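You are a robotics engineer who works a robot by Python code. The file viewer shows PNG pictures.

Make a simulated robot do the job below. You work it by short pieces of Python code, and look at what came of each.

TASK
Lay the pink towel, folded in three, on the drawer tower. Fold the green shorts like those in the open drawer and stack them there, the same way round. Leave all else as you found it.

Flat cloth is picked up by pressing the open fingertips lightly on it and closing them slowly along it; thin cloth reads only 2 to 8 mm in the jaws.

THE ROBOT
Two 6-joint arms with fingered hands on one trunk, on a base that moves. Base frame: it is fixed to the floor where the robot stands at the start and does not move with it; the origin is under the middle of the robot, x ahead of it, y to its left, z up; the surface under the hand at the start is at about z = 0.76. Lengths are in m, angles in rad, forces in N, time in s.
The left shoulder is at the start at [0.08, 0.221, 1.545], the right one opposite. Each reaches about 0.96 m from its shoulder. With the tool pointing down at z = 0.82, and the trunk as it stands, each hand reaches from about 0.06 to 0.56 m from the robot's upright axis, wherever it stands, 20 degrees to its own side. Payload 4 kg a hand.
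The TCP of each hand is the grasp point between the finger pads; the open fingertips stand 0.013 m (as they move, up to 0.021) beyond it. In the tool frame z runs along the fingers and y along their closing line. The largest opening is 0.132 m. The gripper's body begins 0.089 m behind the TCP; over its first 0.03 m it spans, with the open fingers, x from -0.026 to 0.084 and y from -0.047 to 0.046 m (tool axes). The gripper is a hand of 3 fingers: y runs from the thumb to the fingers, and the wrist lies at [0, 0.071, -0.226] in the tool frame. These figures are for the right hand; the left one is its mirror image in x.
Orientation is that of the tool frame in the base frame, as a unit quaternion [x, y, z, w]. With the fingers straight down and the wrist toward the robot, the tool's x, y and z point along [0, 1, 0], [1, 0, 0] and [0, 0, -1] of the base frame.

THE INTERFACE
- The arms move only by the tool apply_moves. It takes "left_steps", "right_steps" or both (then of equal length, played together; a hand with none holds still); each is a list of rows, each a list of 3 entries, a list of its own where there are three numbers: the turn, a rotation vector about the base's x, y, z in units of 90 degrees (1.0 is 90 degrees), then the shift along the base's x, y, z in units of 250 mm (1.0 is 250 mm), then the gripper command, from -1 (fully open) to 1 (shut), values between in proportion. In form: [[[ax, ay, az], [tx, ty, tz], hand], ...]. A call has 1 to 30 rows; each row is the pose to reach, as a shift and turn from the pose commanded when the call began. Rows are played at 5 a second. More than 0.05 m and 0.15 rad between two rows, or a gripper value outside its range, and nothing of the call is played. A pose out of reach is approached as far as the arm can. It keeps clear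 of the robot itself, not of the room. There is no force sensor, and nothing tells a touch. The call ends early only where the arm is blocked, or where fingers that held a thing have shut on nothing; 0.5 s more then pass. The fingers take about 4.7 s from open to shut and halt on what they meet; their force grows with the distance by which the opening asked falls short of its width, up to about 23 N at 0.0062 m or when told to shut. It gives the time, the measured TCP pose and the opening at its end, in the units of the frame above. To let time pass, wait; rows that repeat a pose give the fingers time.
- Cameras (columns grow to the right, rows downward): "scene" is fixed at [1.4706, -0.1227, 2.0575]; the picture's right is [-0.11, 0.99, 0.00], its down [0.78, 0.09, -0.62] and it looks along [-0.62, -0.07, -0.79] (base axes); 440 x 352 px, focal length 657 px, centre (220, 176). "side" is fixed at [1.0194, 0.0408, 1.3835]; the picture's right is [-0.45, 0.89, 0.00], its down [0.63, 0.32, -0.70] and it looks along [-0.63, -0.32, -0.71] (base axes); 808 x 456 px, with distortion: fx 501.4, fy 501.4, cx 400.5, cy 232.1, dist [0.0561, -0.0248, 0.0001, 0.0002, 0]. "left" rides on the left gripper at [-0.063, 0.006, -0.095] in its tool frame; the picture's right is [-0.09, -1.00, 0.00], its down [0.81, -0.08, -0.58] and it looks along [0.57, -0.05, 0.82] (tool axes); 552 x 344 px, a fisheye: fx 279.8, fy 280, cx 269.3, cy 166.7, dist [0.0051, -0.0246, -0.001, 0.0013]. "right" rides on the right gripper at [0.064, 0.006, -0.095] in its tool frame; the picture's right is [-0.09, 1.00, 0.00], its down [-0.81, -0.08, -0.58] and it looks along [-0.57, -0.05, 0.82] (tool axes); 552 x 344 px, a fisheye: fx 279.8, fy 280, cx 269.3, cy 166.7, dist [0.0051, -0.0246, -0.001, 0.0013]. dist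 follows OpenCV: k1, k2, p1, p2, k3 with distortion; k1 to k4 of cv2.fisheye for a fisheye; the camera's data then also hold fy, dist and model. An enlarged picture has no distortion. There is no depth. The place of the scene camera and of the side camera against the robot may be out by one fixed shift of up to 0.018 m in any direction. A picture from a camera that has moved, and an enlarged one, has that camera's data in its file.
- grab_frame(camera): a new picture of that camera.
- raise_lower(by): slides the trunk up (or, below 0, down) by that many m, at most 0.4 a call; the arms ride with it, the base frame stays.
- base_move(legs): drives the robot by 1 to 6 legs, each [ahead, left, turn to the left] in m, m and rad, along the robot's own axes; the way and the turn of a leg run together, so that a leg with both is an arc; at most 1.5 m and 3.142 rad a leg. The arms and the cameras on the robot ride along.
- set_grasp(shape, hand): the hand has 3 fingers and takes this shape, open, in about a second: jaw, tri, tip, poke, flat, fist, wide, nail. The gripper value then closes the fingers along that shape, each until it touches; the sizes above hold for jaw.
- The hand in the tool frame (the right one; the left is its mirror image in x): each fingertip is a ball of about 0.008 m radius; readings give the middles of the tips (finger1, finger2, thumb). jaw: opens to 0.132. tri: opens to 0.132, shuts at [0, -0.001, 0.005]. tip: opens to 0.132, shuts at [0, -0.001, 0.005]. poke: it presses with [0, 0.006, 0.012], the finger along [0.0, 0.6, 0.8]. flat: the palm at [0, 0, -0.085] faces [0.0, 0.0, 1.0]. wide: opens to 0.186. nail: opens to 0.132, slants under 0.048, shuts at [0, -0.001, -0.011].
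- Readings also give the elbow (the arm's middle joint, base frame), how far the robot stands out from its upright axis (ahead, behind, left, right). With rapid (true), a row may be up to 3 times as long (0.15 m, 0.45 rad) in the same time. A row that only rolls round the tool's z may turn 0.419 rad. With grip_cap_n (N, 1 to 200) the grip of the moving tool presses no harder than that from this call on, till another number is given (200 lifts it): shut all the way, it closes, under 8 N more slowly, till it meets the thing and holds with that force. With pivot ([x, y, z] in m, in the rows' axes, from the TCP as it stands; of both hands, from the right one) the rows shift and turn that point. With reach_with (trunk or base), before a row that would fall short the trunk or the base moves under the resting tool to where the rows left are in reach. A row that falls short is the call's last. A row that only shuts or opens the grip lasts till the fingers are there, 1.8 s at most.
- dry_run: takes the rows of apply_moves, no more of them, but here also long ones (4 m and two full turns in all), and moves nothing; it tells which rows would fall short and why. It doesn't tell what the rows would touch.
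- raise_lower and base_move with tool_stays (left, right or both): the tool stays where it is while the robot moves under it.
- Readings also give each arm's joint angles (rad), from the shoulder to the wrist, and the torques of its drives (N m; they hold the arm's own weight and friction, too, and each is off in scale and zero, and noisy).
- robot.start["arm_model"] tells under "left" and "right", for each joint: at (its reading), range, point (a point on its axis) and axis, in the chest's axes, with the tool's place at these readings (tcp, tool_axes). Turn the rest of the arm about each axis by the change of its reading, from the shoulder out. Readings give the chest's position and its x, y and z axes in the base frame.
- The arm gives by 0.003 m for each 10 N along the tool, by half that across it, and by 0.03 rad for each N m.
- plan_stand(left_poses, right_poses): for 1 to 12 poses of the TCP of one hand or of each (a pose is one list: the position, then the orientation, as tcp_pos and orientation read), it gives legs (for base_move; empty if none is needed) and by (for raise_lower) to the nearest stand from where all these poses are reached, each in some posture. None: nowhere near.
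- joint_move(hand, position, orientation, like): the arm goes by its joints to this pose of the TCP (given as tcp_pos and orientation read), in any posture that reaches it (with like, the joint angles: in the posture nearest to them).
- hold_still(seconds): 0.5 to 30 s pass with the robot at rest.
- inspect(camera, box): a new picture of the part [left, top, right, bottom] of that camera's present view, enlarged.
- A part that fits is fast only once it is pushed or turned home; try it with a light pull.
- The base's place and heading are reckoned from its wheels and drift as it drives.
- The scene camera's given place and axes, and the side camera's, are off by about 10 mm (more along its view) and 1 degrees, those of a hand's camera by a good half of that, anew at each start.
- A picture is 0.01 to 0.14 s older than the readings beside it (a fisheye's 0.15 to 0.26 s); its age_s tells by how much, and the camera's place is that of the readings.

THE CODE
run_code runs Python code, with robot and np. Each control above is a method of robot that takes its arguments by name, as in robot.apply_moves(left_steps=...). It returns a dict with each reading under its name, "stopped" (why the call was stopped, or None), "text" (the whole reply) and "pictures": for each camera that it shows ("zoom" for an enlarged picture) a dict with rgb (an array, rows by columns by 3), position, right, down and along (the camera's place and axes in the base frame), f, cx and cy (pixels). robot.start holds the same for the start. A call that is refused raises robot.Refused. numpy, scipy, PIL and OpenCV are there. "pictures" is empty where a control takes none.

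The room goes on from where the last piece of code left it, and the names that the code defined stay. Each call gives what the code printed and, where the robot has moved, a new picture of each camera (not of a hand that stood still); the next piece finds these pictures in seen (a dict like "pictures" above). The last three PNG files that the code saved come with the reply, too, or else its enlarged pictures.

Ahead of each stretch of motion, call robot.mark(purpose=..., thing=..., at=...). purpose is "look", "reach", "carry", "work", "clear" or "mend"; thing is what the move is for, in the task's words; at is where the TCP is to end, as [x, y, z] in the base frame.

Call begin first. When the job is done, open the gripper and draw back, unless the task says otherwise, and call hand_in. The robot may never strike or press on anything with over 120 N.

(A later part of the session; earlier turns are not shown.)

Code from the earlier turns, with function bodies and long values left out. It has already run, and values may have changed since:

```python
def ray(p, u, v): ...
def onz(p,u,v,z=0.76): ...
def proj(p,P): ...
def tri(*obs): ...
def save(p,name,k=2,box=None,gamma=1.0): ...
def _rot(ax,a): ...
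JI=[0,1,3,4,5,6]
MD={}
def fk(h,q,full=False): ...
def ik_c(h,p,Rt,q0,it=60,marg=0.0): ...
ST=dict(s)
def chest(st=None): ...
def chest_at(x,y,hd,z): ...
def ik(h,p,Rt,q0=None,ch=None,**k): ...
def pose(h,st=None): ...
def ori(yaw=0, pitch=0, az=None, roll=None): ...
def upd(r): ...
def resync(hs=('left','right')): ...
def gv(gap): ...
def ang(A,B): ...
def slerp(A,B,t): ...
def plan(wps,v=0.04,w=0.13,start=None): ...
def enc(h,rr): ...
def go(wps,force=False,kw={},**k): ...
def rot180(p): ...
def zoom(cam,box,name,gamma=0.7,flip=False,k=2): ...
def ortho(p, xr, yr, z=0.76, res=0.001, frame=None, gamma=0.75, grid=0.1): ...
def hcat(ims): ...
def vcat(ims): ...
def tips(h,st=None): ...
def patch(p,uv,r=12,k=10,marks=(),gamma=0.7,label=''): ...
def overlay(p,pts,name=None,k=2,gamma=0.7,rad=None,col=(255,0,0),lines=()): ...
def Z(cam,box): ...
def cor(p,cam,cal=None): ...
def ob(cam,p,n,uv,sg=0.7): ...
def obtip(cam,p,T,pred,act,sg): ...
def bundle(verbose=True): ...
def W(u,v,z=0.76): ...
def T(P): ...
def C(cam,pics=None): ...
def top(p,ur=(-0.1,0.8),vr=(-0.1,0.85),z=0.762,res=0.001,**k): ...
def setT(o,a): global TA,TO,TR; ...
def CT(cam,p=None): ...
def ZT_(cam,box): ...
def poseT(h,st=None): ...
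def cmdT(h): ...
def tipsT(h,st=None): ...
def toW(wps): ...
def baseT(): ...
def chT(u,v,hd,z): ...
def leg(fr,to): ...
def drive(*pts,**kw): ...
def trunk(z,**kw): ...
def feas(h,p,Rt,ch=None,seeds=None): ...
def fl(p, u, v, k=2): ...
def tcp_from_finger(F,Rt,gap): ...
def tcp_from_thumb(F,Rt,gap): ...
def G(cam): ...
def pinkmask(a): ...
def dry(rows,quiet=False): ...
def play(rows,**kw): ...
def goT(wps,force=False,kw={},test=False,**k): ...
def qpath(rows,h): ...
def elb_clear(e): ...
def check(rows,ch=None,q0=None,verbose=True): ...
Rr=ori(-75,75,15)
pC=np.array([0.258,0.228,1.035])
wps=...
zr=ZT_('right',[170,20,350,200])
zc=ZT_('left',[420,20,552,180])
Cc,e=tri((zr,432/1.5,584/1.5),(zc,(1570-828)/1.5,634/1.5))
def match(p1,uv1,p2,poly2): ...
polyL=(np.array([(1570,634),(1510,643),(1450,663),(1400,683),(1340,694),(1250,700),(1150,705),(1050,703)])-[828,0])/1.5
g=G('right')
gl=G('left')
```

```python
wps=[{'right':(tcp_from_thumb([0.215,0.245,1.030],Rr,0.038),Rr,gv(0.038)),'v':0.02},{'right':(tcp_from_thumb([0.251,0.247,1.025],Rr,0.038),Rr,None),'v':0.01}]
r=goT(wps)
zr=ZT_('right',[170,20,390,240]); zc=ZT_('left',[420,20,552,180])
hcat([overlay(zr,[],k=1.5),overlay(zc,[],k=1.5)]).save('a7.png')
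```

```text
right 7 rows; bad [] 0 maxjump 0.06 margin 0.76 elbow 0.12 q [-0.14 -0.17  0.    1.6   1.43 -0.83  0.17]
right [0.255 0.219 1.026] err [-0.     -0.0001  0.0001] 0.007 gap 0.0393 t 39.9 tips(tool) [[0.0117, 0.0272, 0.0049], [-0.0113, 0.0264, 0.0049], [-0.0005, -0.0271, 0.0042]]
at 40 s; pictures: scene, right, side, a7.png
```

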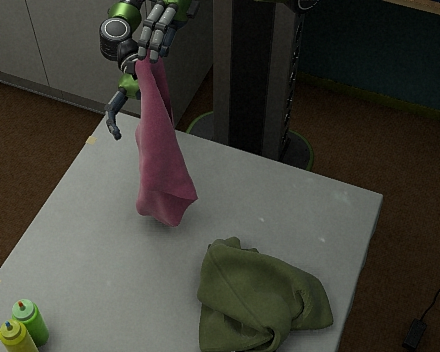

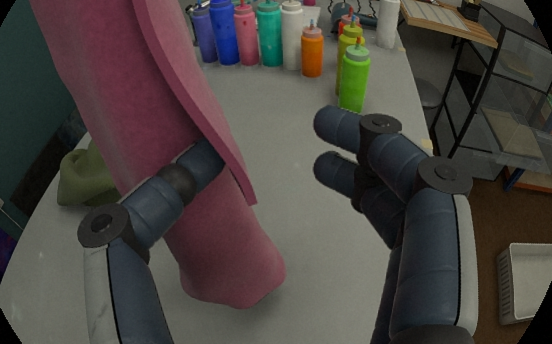

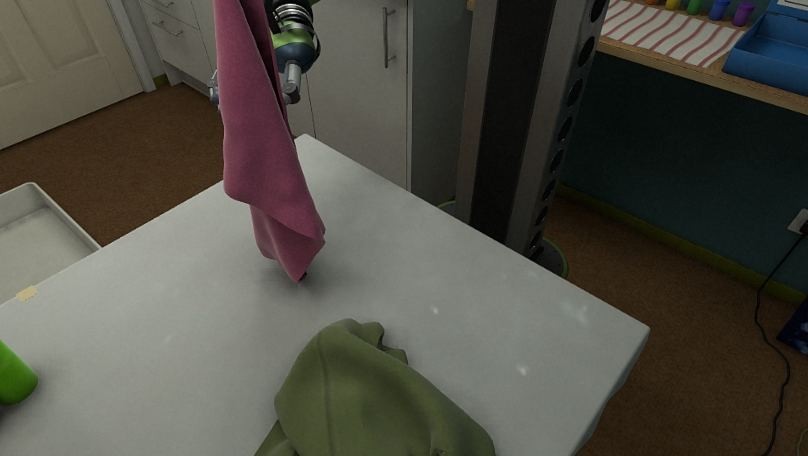

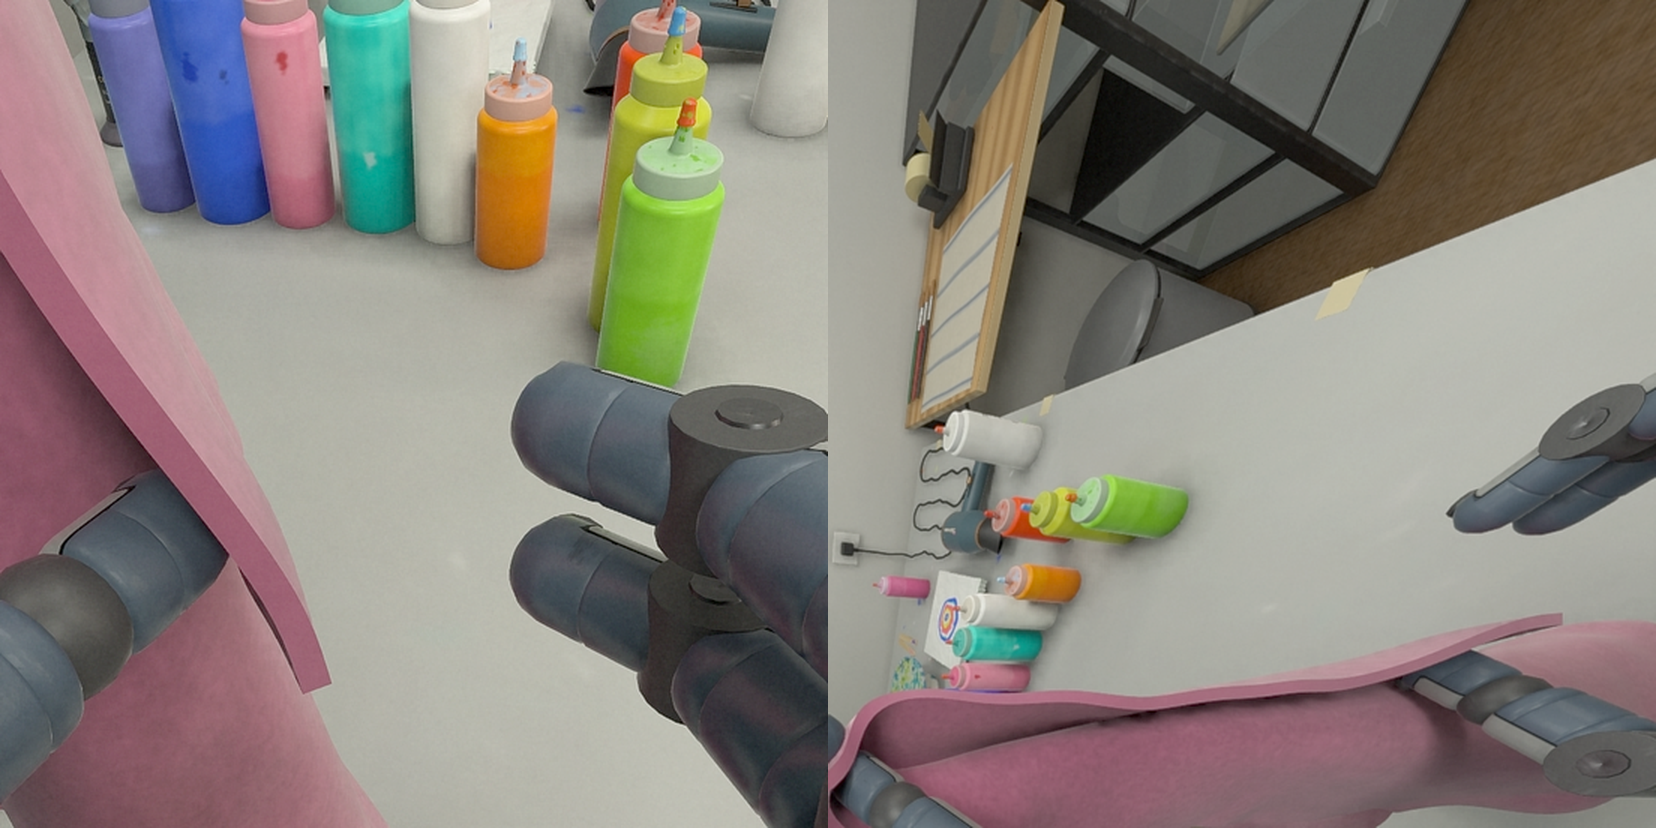

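```python
wps=[{'right':(tcp_from_thumb([0.255,0.243,1.026],Rr,0.0),Rr,1.0),'n':8},{'n':1}]
r=goT(wps)
zr=ZT_('right',[170,20,390,240]); zc=ZT_('left',[420,20,552,180])
hcat([overlay(zr,[],k=1.5),overlay(zc,[],k=1.5)]).save('a8.png')
pl,Rl=cmdT('left'); pr,Rr_=cmdT('right'); print(np.linalg.norm(pl-pr))
def arcpath(n=6,d1=0.25):
    out=[]
    for i in range(1,n+1):
        t=i/n; L=pl+(np.array([0.34,0.345,1.255])-pl)*t
        a0=np.arctan2(pl[1]-pr[1],pl[2]-pr[2]); a=a0+(np.pi/2-a0)*t; d=0.245-0.02*np.sin(np.pi*t)+(d1-0.245)*t
        Rp=L+np.array([(pr[0]-pl[0])*(1-t),-d*np.sin(a),-d*np.cos(a)])
        out.append({'left':(L,slerp(Rl,ori(-22,65,-22),t),None),'right':(Rp,slerp(Rr_,ori(5,65,5),t),None),'v':0.028})
    return out
rows=goT(arcpath(),test=True)
```

```text
right 9 rows; bad [] 0 maxjump 0.02 margin 0.96 elbow 0.148 q [-0.18 -0.17  0.    1.6   1.42 -0.79  0.18]
right [0.2539 0.2328 1.0272] err [-0.0001 -0.0007  0.0003] 0.007 gap 0.0 t 42.3 tips(tool) [[0.0121, 0.0058, 0.0072], [-0.0117, 0.0065, 0.0063], [0.0004, -0.0106, 0.0066]]
0.2496597125098731
left 12 rows; bad [] 0 maxjump 0.05 margin 0.09 elbow 0.221 q [-0.2   0.33  0.    2.02  0.08 -1.92 -0.14]
right 12 rows; bad [] 0 maxjump 0.18 margin 0.08 elbow 0.149 q [-0.07  0.29  0.    2.08  0.01 -1.93 -0.02]
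DRY: every row is in reach
at 43 s; pictures: scene, right, side, a8.png
```

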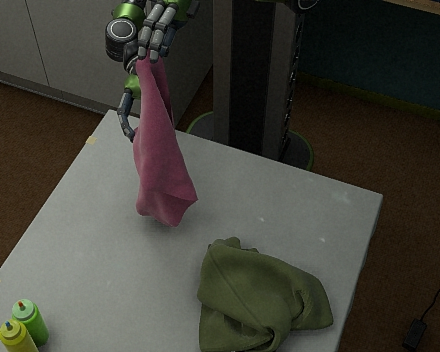

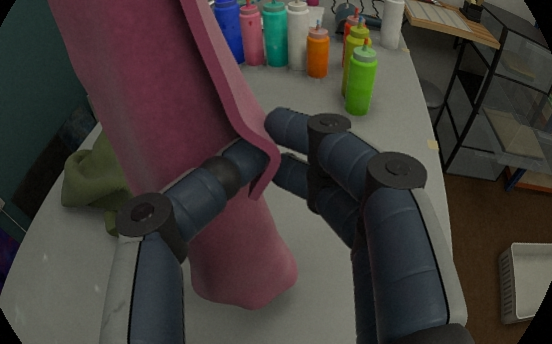

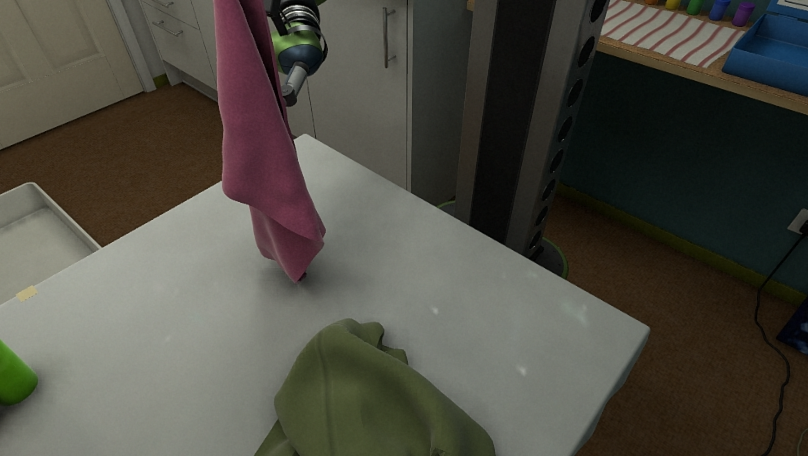

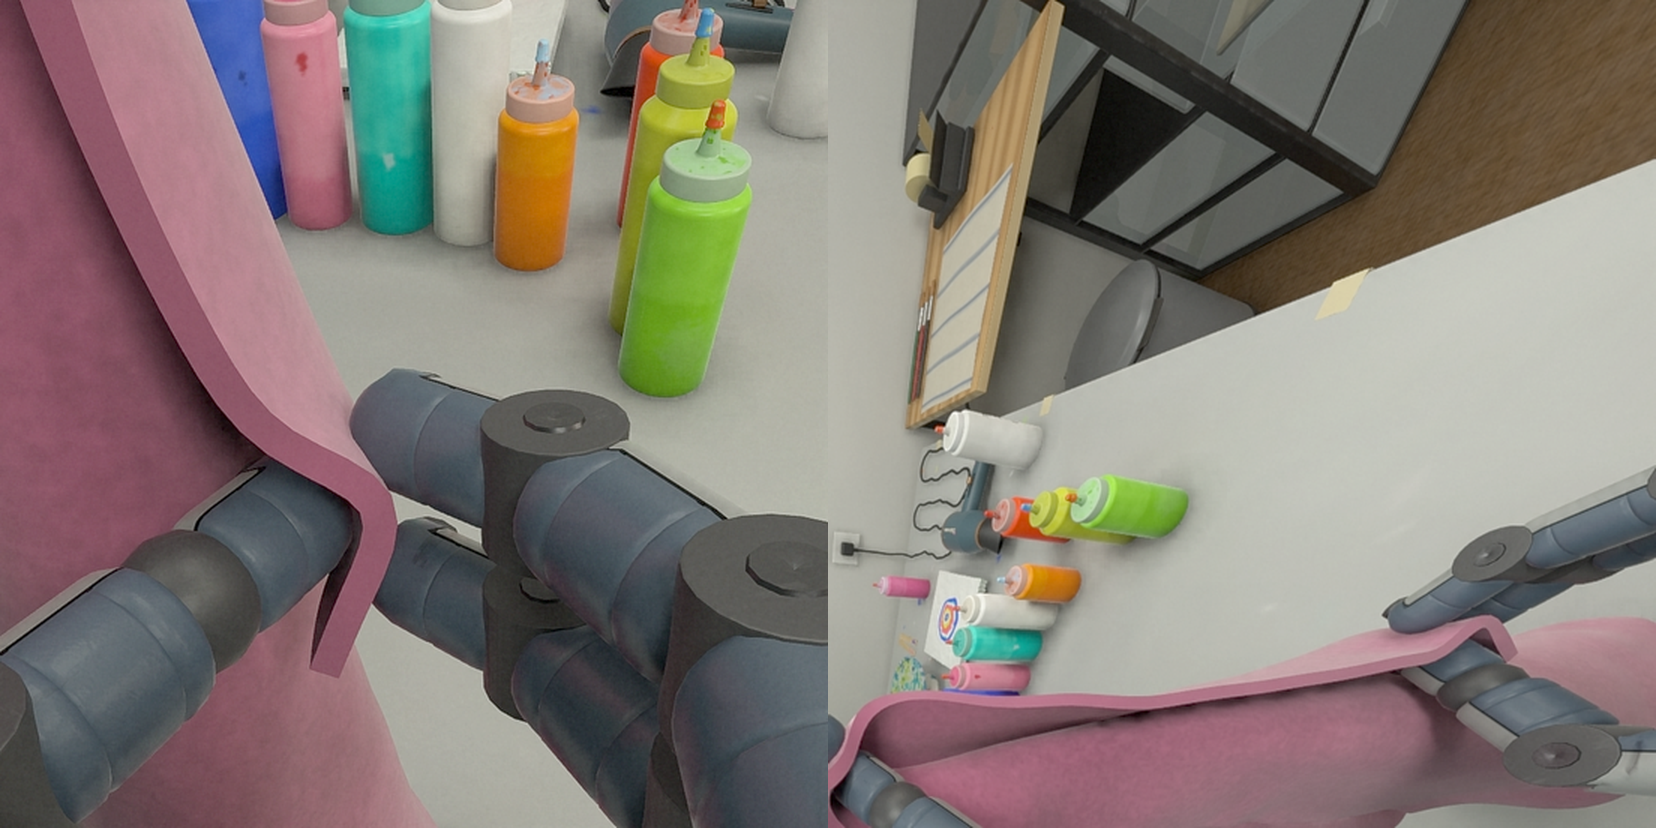

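```python
robot.mark(purpose='work',thing='pink towel',at=W(0.34,0.095,1.255).tolist())
r=goT(arcpath()+[{'n':3}])
```

```text
left 15 rows; bad [] 0 maxjump 0.05 margin 0.09 elbow 0.221 q [-0.2   0.33  0.    2.02  0.08 -1.92 -0.14]
right 15 rows; bad [] 0 maxjump 0.18 margin 0.08 elbow 0.149 q [-0.07  0.29  0.    2.08  0.01 -1.93 -0.02]
left [0.3401 0.3439 1.2546] err [ 0.0001 -0.0011 -0.0004] 0.005 gap 0.0 t 46.6 tips(tool) [[-0.0128, 0.0066, 0.0062], [0.0117, 0.0082, 0.006], [0.0004, -0.0042, 0.0039]]
right [0.3394 0.0949 1.2553] err [-0.0006 -0.0001  0.0003] 0.005 gap 0.0 t 46.6 tips(tool) [[0.0123, 0.0062, 0.0063], [-0.0116, 0.0059, 0.0061], [0.0009, -0.0077, 0.0053]]
at 47 s; pictures: scene, right, left, side
```

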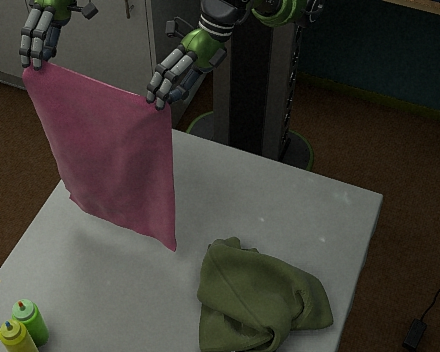

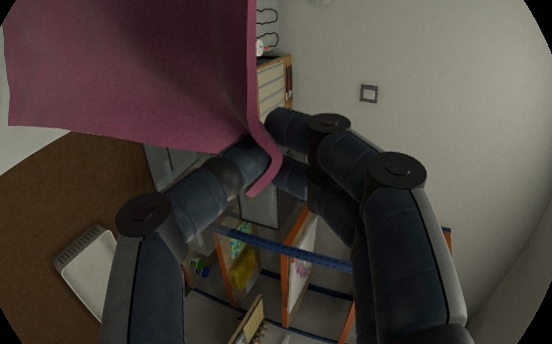

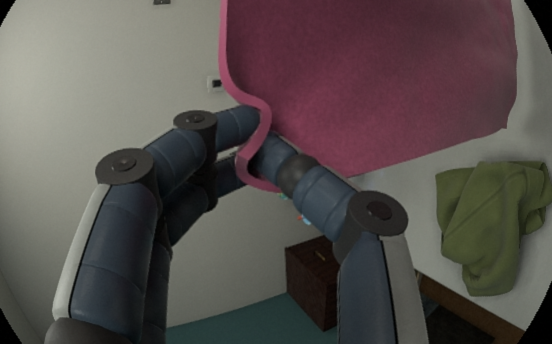

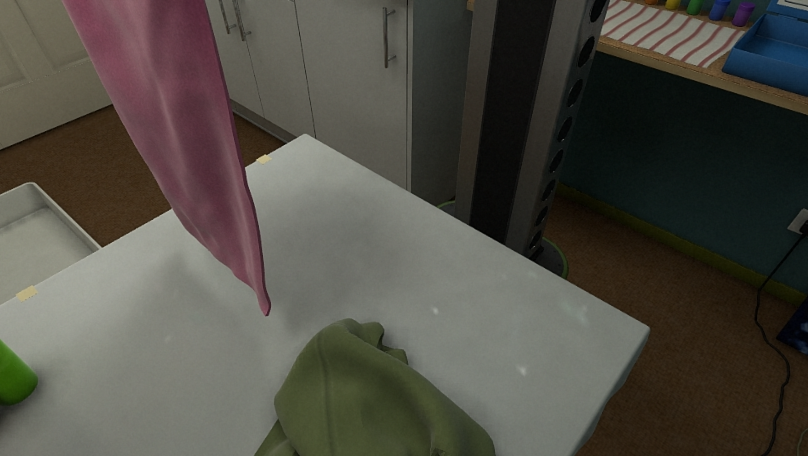

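```python
gs,gc,gl,gr=G('side'),G('scene'),G('left'),G('right')
za=ZT_('side',[130,170,330,340]); zb=ZT_('scene',[40,160,200,270])
hcat([overlay(za,[],k=1.2),overlay(zb,[],k=2)]).save('a9.png')
hcat([overlay(gl,[],k=1.6),overlay(gr,[],k=1.6)]).save('b9.png')
```

```text
at 50 s; pictures: a9.png, b9.png
```

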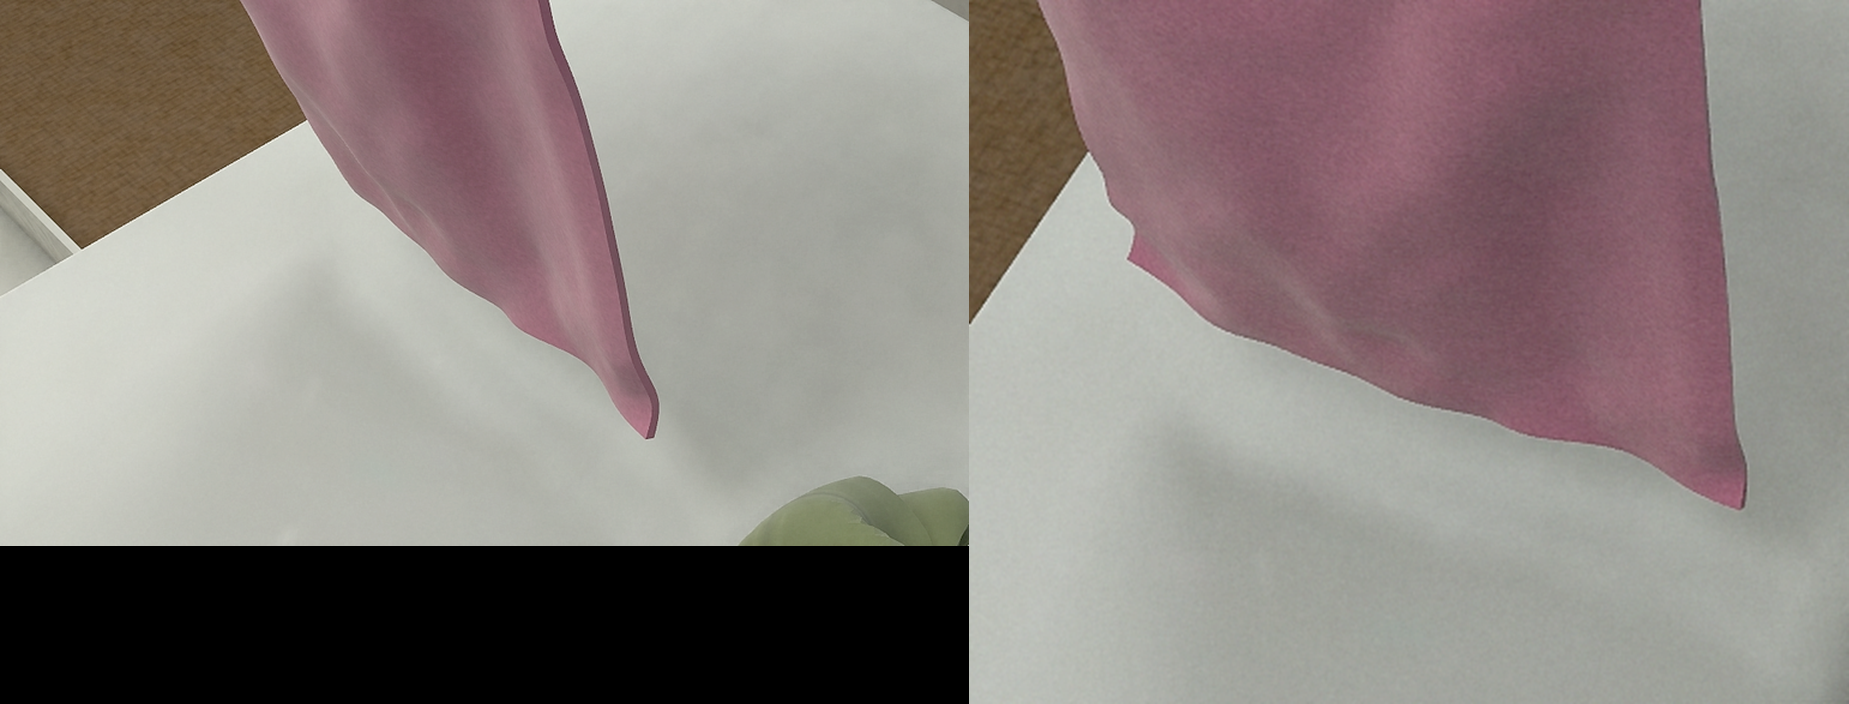

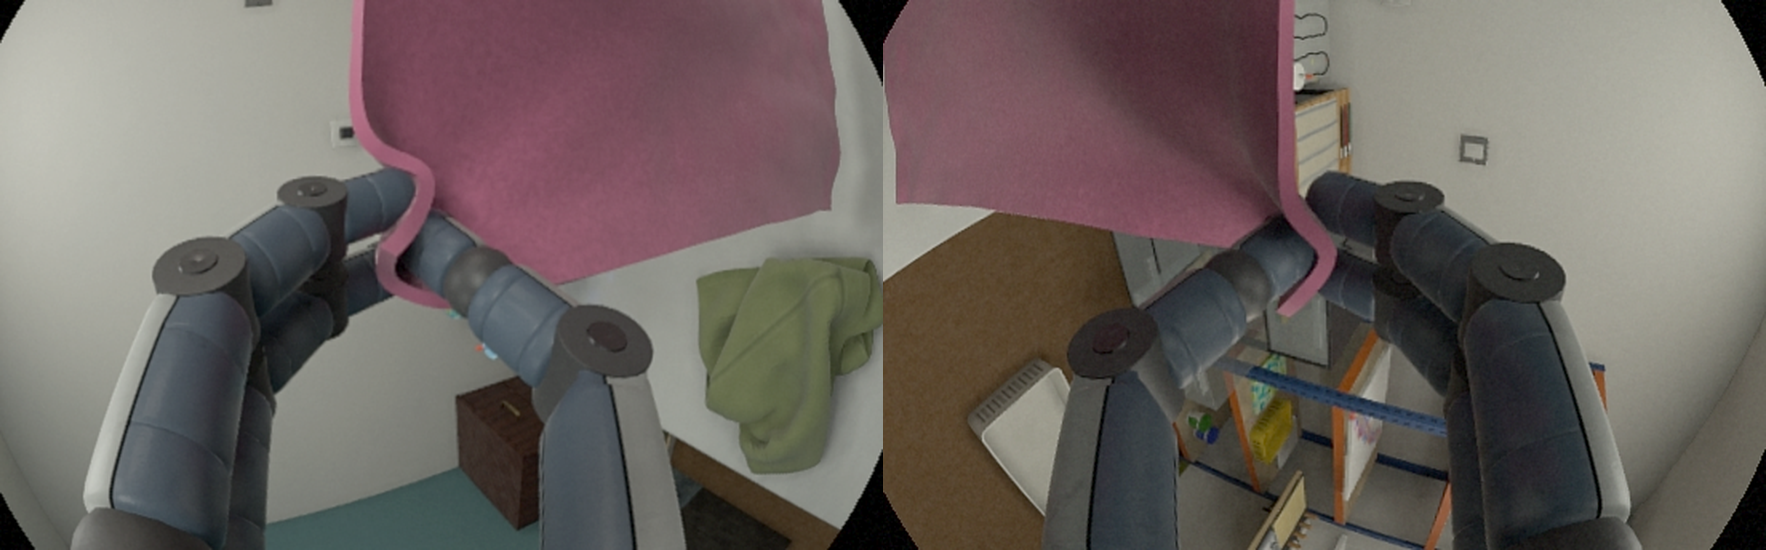

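```python
Bc,e=tri((za,649/1.2,438/1.2),(zb,(1742-969)/2,509/2)); print(Bc,e)
Dc,e=tri((gr,(896-883)/1.6,203/1.6),(zb,(1128-969)/2,259/2)); print(Dc,e,np.linalg.norm(Bc-Dc))
for cz in (1.545,1.48,1.43,1.38):
    ch=chT(-0.32,0.275,0,cz); print(cz)
    for h,v in(('left',0.345),('right',0.095)):
        o=[]
        for u,z,pit in [(0.0,0.92,45),(0.0,0.92,30),(0.06,0.88,20),(0.12,0.78,0),(0.12,0.78,10),(0.27,0.77,0),(0.27,0.77,15),(0.0,0.78,0),(0.0,0.78,15)]:
            f=feas(h,[u,v,z],ori(0,pit),ch); o.append((u,pit,f[0],float(f[1]),round(float(elb_clear(fk(h,f[2],True)[2][2])),2)))
        print(h,o)
```

```text
[0.3513 0.3701 0.8244] [0.0004, 0.0004]
[0.3286 0.0733 0.8101] [0.0008, 0.0008] 0.2980361091430043
1.545
left [(0.0, 45, True, 0.57, 0.21), (0.0, 30, True, 0.28, 0.17), (0.06, 20, True, 0.17, 0.16), (0.12, 0, True, 0.32, 0.31), (0.12, 10, True, 0.36, 0.25), (0.27, 0, False, 0.3, 0.38), (0.27, 15, False, 0.3, 0.37), (0.0, 0, True, 0.19, 0.19), (0.0, 15, True, 0.41, 0.16)]
right [(0.0, 45, True, 0.51, 0.16), (0.0, 30, True, 0.3, 0.13), (0.06, 20, True, 0.14, 0.13), (0.12, 0, True, 0.23, 0.29), (0.12, 10, True, 0.31, 0.24), (0.27, 0, False, 0.3, 0.4), (0.27, 15, False, 0.3, 0.38), (0.0, 0, True, 0.13, 0.17), (0.0, 15, True, 0.37, 0.13)]
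1.48
left [(0.0, 45, True, 0.39, 0.22), (0.0, 30, True, 0.09, 0.17), (0.06, 20, False, 0.0, 0.16), (0.12, 0, True, 0.03, 0.27), (0.12, 10, True, 0.13, 0.23), (0.27, 0, False, 0.28, 0.4), (0.27, 15, True, 0.27, 0.39), (0.0, 0, False, 0.0, 0.17), (0.0, 15, True, 0.21, 0.16)]
right [(0.0, 45, True, 0.31, 0.16), (0.0, 30, True, 0.11, 0.13), (0.06, 20, False, 0.0, 0.13), (0.12, 0, False, 0.0, 0.26), (0.12, 10, True, 0.08, 0.21), (0.27, 0, False, 0.28, 0.41), (0.27, 15, True, 0.41, 0.36), (0.0, 0, False, 0.0, 0.15), (0.0, 15, True, 0.18, 0.12)]
1.43
left [(0.0, 45, True, 0.24, 0.21), (0.0, 30, False, 0.0, 0.17), (0.06, 20, False, 0.0, 0.16), (0.12, 0, False, 0.0, 0.25), (0.12, 10, False, 0.0, 0.22), (0.27, 0, False, 0.22, 0.41), (0.27, 15, True, 0.25, 0.34), (0.0, 0, False, 0.0, 0.17), (0.0, 15, True, 0.07, 0.16)]
right [(0.0, 45, True, 0.16, 0.16), (0.0, 30, False, 0.0, 0.13), (0.06, 20, False, 0.0, 0.13), (0.12, 0, False, 0.0, 0.24), (0.12, 10, False, 0.0, 0.2), (0.27, 0, False, 0.22, 0.43), (0.27, 15, True, 0.19, 0.33), (0.0, 0, False, 0.0, 0.14), (0.0, 15, True, 0.03, 0.12)]
1.38
left [(0.0, 45, True, 0.07, 0.21), (0.0, 30, False, 0.0, 0.17), (0.06, 20, False, 0.0, 0.17), (0.12, 0, False, 0.0, 0.25), (0.12, 10, False, 0.0, 0.22), (0.27, 0, True, 0.07, 0.41), (0.27, 15, True, 0.07, 0.33), (0.0, 0, False, 0.0, 0.17), (0.0, 15, False, 0.0, 0.16)]
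right [(0.0, 45, True, 0.02, 0.16), (0.0, 30, False, 0.0, 0.12), (0.06, 20, False, 0.0, 0.14), (0.12, 0, False, 0.0, 0.24), (0.12, 10, False, 0.0, 0.2), (0.27, 0, False, 0.0, 0.39), (0.27, 15, True, 0.02, 0.32), (0.0, 0, False, 0.0, 0.14), (0.0, 15, False, 0.0, 0.12)]
at 50 s; pictures: none, as the robot has not moved
```

```python
def both(u,z,pit,vl=0.344,vr=0.095,dzl=-0.007,dul=0.0,yl=-22,yr=5,g=None,**k):
    return {'left':([u+dul,vl,z+dzl],ori(yl,pit,yl),g),'right':([u,vr,z],ori(yr,pit,yr),g),**k}
robot.mark(purpose='work',thing='pink towel',at=W(0.0,0.095,0.92).tolist())
r=goT([both(0.318,1.215,62,v=0.018),both(0.27,1.187,61,v=0.018),both(0.215,1.143,58,v=0.022),both(0.17,1.10,55,v=0.022)])
def tops(ur=(-0.08,0.5),vr=(-0.05,0.5),z=0.765,res=0.0007,cams=('side','scene'),name='t.png',grid=0.05,gamma=0.7,ret=False):
    ims=[]; ps=[]
    for c in cams:
        p=G(c); H,Wd=p['rgb'].shape[:2]
        if c in('side','scene'):
            uv=proj(p,[[u,v,z] for u in ur for v in vr]); b=[max(0,uv[:,0].min()),max(0,uv[:,1].min()),min(Wd,uv[:,0].max()),min(H,uv[:,1].max())]
            p=ZT_(c,b)
        ps.append(p); ims.append(ortho(p,ur,vr,z,res,grid=grid,gamma=gamma))
    hcat(ims).save(name); return ps
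_=tops()
```

```text
left 14 rows; bad [] 0 maxjump 0.04 margin 0.1 elbow 0.152 q [-0.33 -0.19  0.    2.2   0.01 -1.75 -0.04]
right 14 rows; bad [] 0 maxjump 0.05 margin 0.08 elbow 0.13 q [-0.11 -0.25  0.    2.27 -0.   -1.76  0.02]
left [0.1702 0.3434 1.0924] err [ 0.0002 -0.0006 -0.0006] 0.003 gap 0.0 t 53.4 tips(tool) [[-0.0128, 0.0066, 0.0062], [0.0117, 0.0082, 0.006], [0.0004, -0.0042, 0.0039]]
right [0.1696 0.0949 1.0997] err [-0.0004 -0.0001 -0.0003] 0.006 gap 0.0 t 53.4 tips(tool) [[0.0123, 0.0062, 0.0063], [-0.0116, 0.0059, 0.0061], [0.0009, -0.0077, 0.0053]]
at 55 s; pictures: scene, right, left, side, t.png
```

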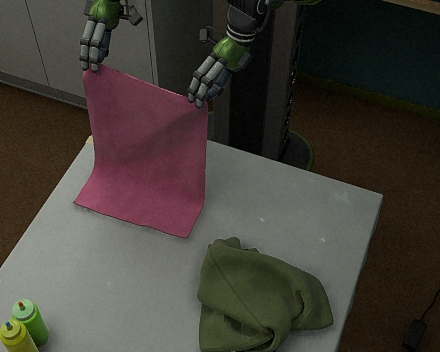

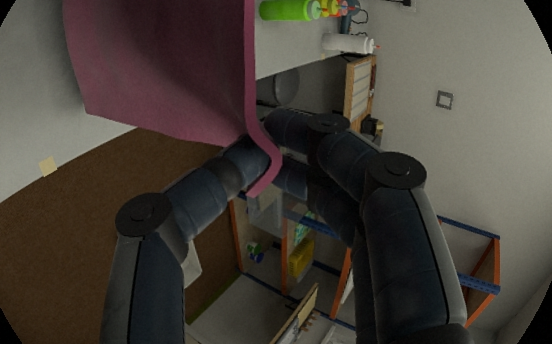

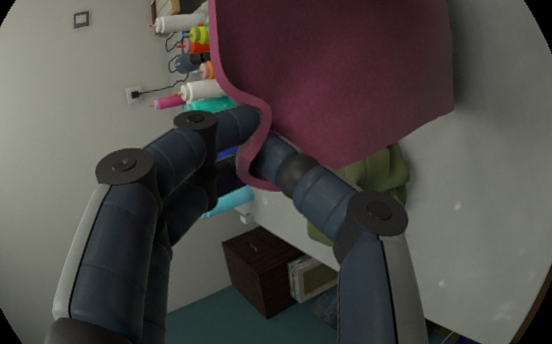

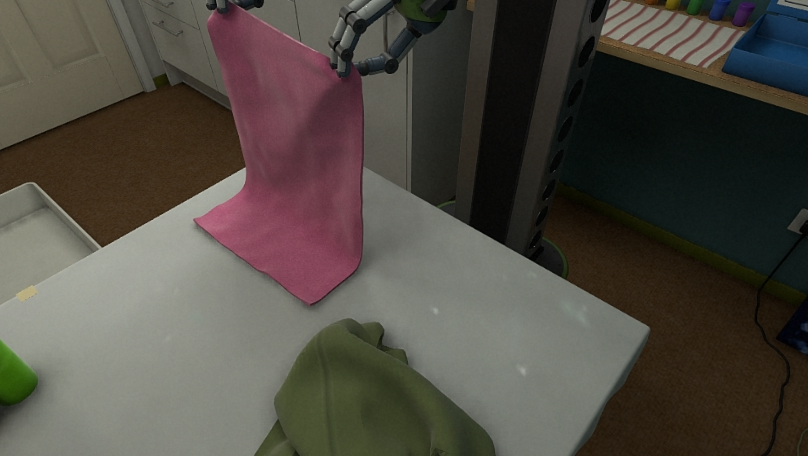

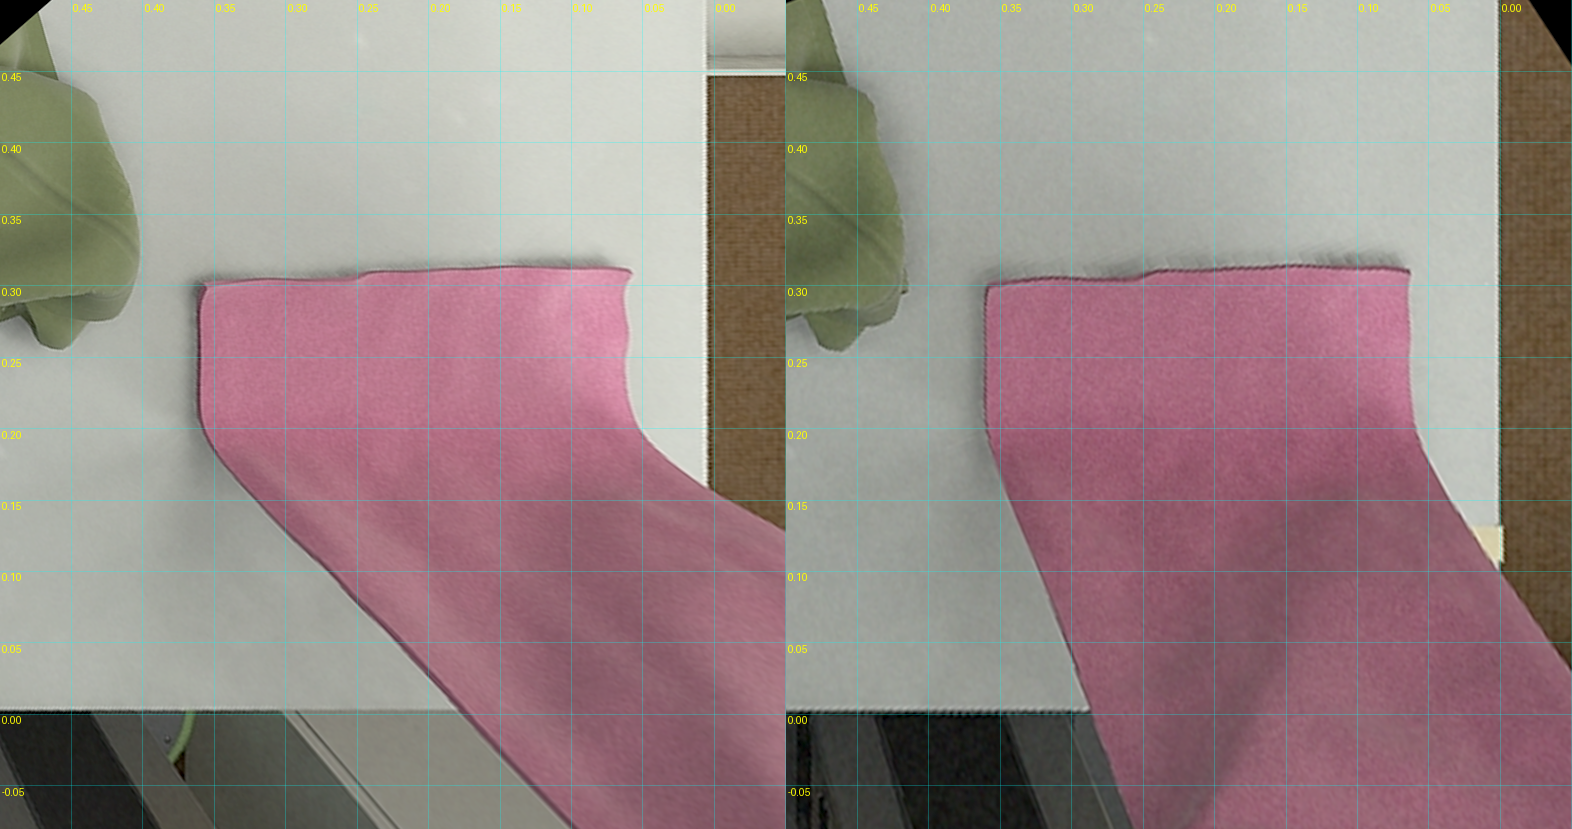

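```python
r=goT([both(0.10,1.095,52,dul=0.003,v=0.018)])
_=tops()
```

```text
left 4 rows; bad [] 0 maxjump 0.04 margin 0.22 elbow 0.146 q [-0.43 -0.33  0.    2.32 -0.01 -1.78  0.04]
right 4 rows; bad [] 0 maxjump 0.04 margin 0.17 elbow 0.117 q [-0.15 -0.42  0.    2.4  -0.01 -1.78  0.05]
left [0.103  0.3432 1.0876] err [-0.     -0.0008 -0.0004] 0.007 gap 0.0 t 56.5 tips(tool) [[-0.0128, 0.0066, 0.0062], [0.0117, 0.0082, 0.006], [0.0004, -0.0042, 0.0039]]
right [0.0998 0.0951 1.0952] err [-0.0002  0.0001  0.0002] 0.006 gap 0.0 t 56.5 tips(tool) [[0.0123, 0.0062, 0.0063], [-0.0116, 0.0059, 0.0061], [0.0009, -0.0077, 0.0053]]
at 57 s; pictures: scene, right, left, side, t.png
```

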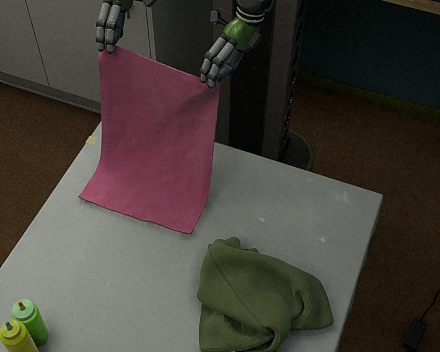

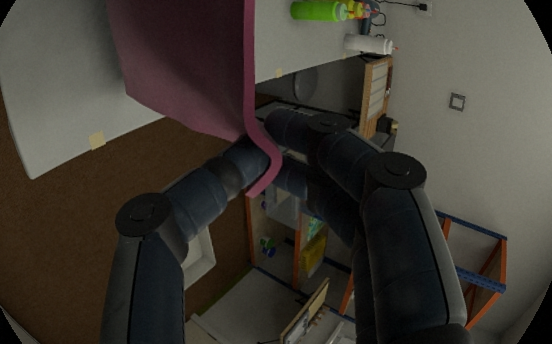

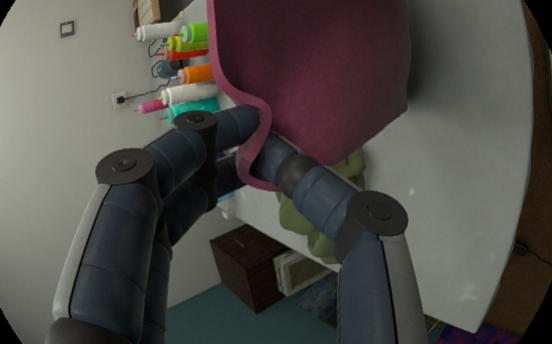

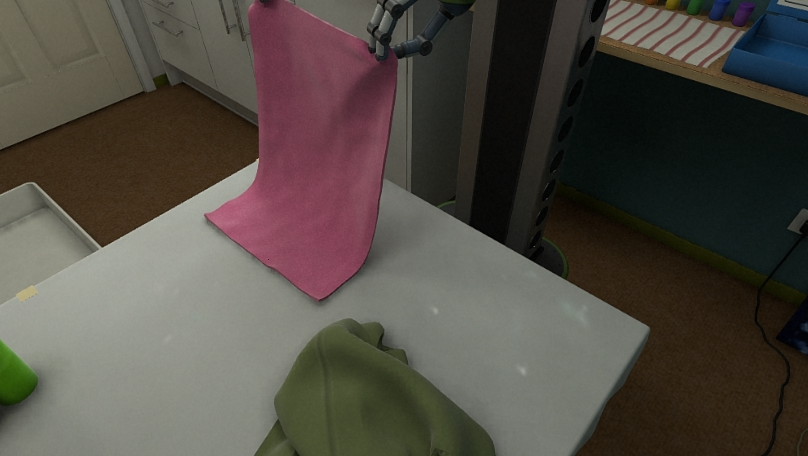

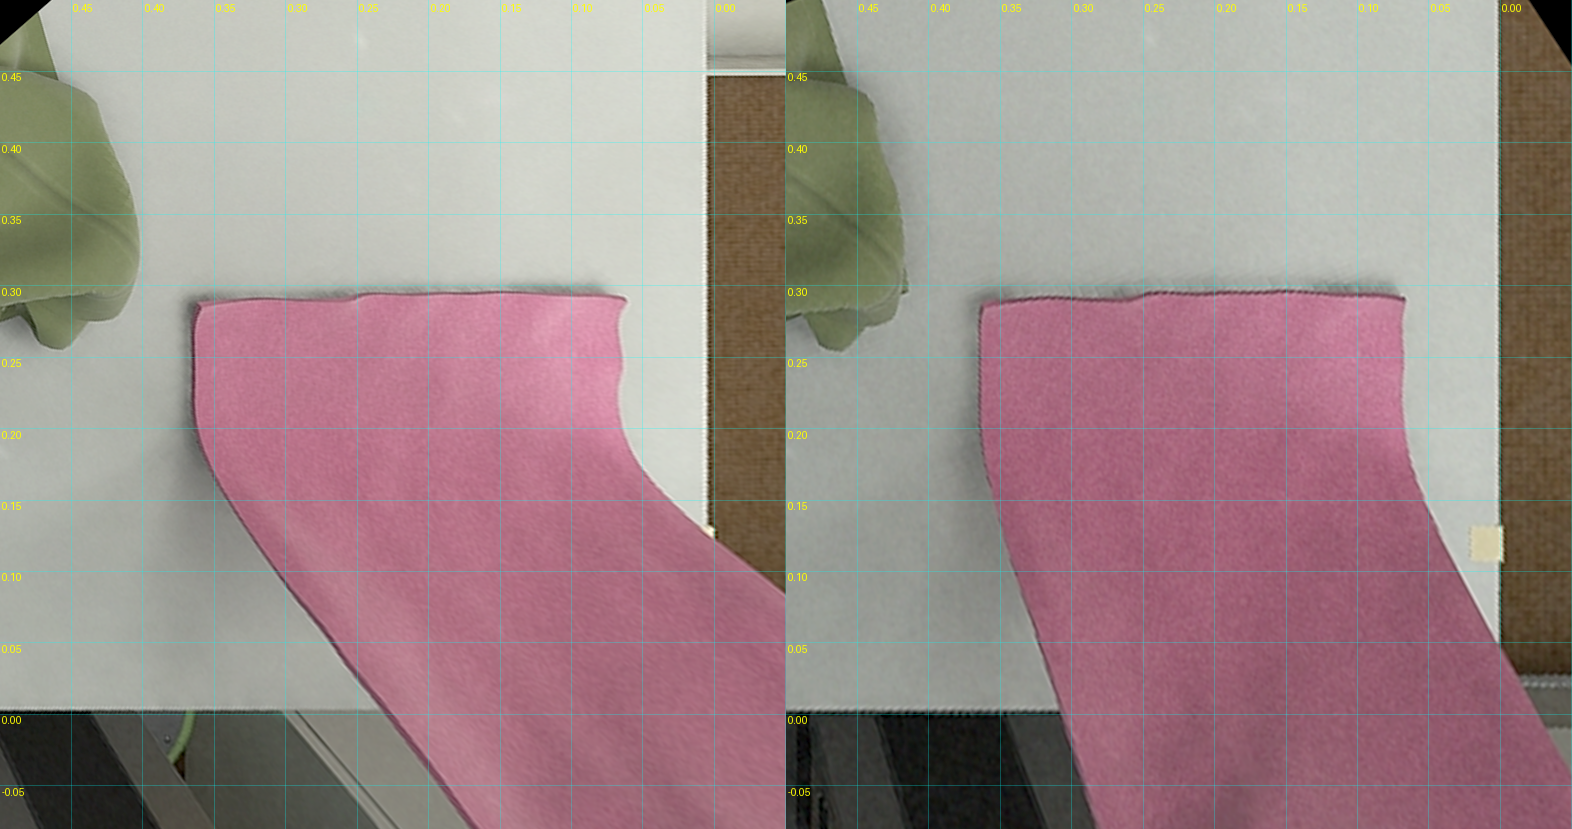

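```python
def b2(u,z,Rl,Rr,dzl=-0.004,g=None,vl=0.343,vr=0.095,dul=0,**k): return {'left':([u+dul,vl,z+dzl],Rl,g),'right':([u,vr,z],Rr,g),**k}
wps=[both(0.086,1.088,51,dul=0.003,v=0.015),both(0.03,1.0,45,v=0.025),both(-0.016,0.912,36,yl=-18,yr=3,v=0.025),
     b2(0.012,0.897,ori(-12,31,-30),ori(2,28),v=0.018),b2(0.055,0.86,ori(-6,24,-50),ori(0,17),v=0.018),b2(0.087,0.818,ori(0,19,-75),ori(0,7),dzl=-0.002,v=0.016),
     b2(0.101,0.789,ori(0,18,-90),ori(0,2),dzl=0,v=0.012)]
robot.mark(purpose='work',thing='pink towel',at=W(0.101,0.095,0.789).tolist())
r=goT(wps)
_=tops((-0.08,0.35),(0,0.43),0.768,0.00055)
```

```text
left 24 rows; bad [] 0 maxjump 0.13 margin 0.18 elbow 0.144 q [-0.19  0.26  0.    0.83  0.37 -1.76  0.02]
right 24 rows; bad [] 0 maxjump 0.11 margin 0.11 elbow 0.118 q [-0.11  0.19  0.    0.98  0.07 -1.83  0.1 ]
left [0.1013 0.3417 0.7883] err [ 0.0003 -0.0013 -0.0007] 0.005 gap 0.0 t 62.7 tips(tool) [[-0.0128, 0.0066, 0.0062], [0.0117, 0.0082, 0.006], [0.0004, -0.0042, 0.0039]]
right [0.1004 0.0949 0.7893] err [-0.0006 -0.0001  0.0003] 0.001 gap 0.0 t 62.7 tips(tool) [[0.0123, 0.0062, 0.0063], [-0.0122, 0.0052, 0.0048], [0.0002, -0.0069, 0.0051]]
at 63 s; pictures: scene, right, left, side, t.png
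```

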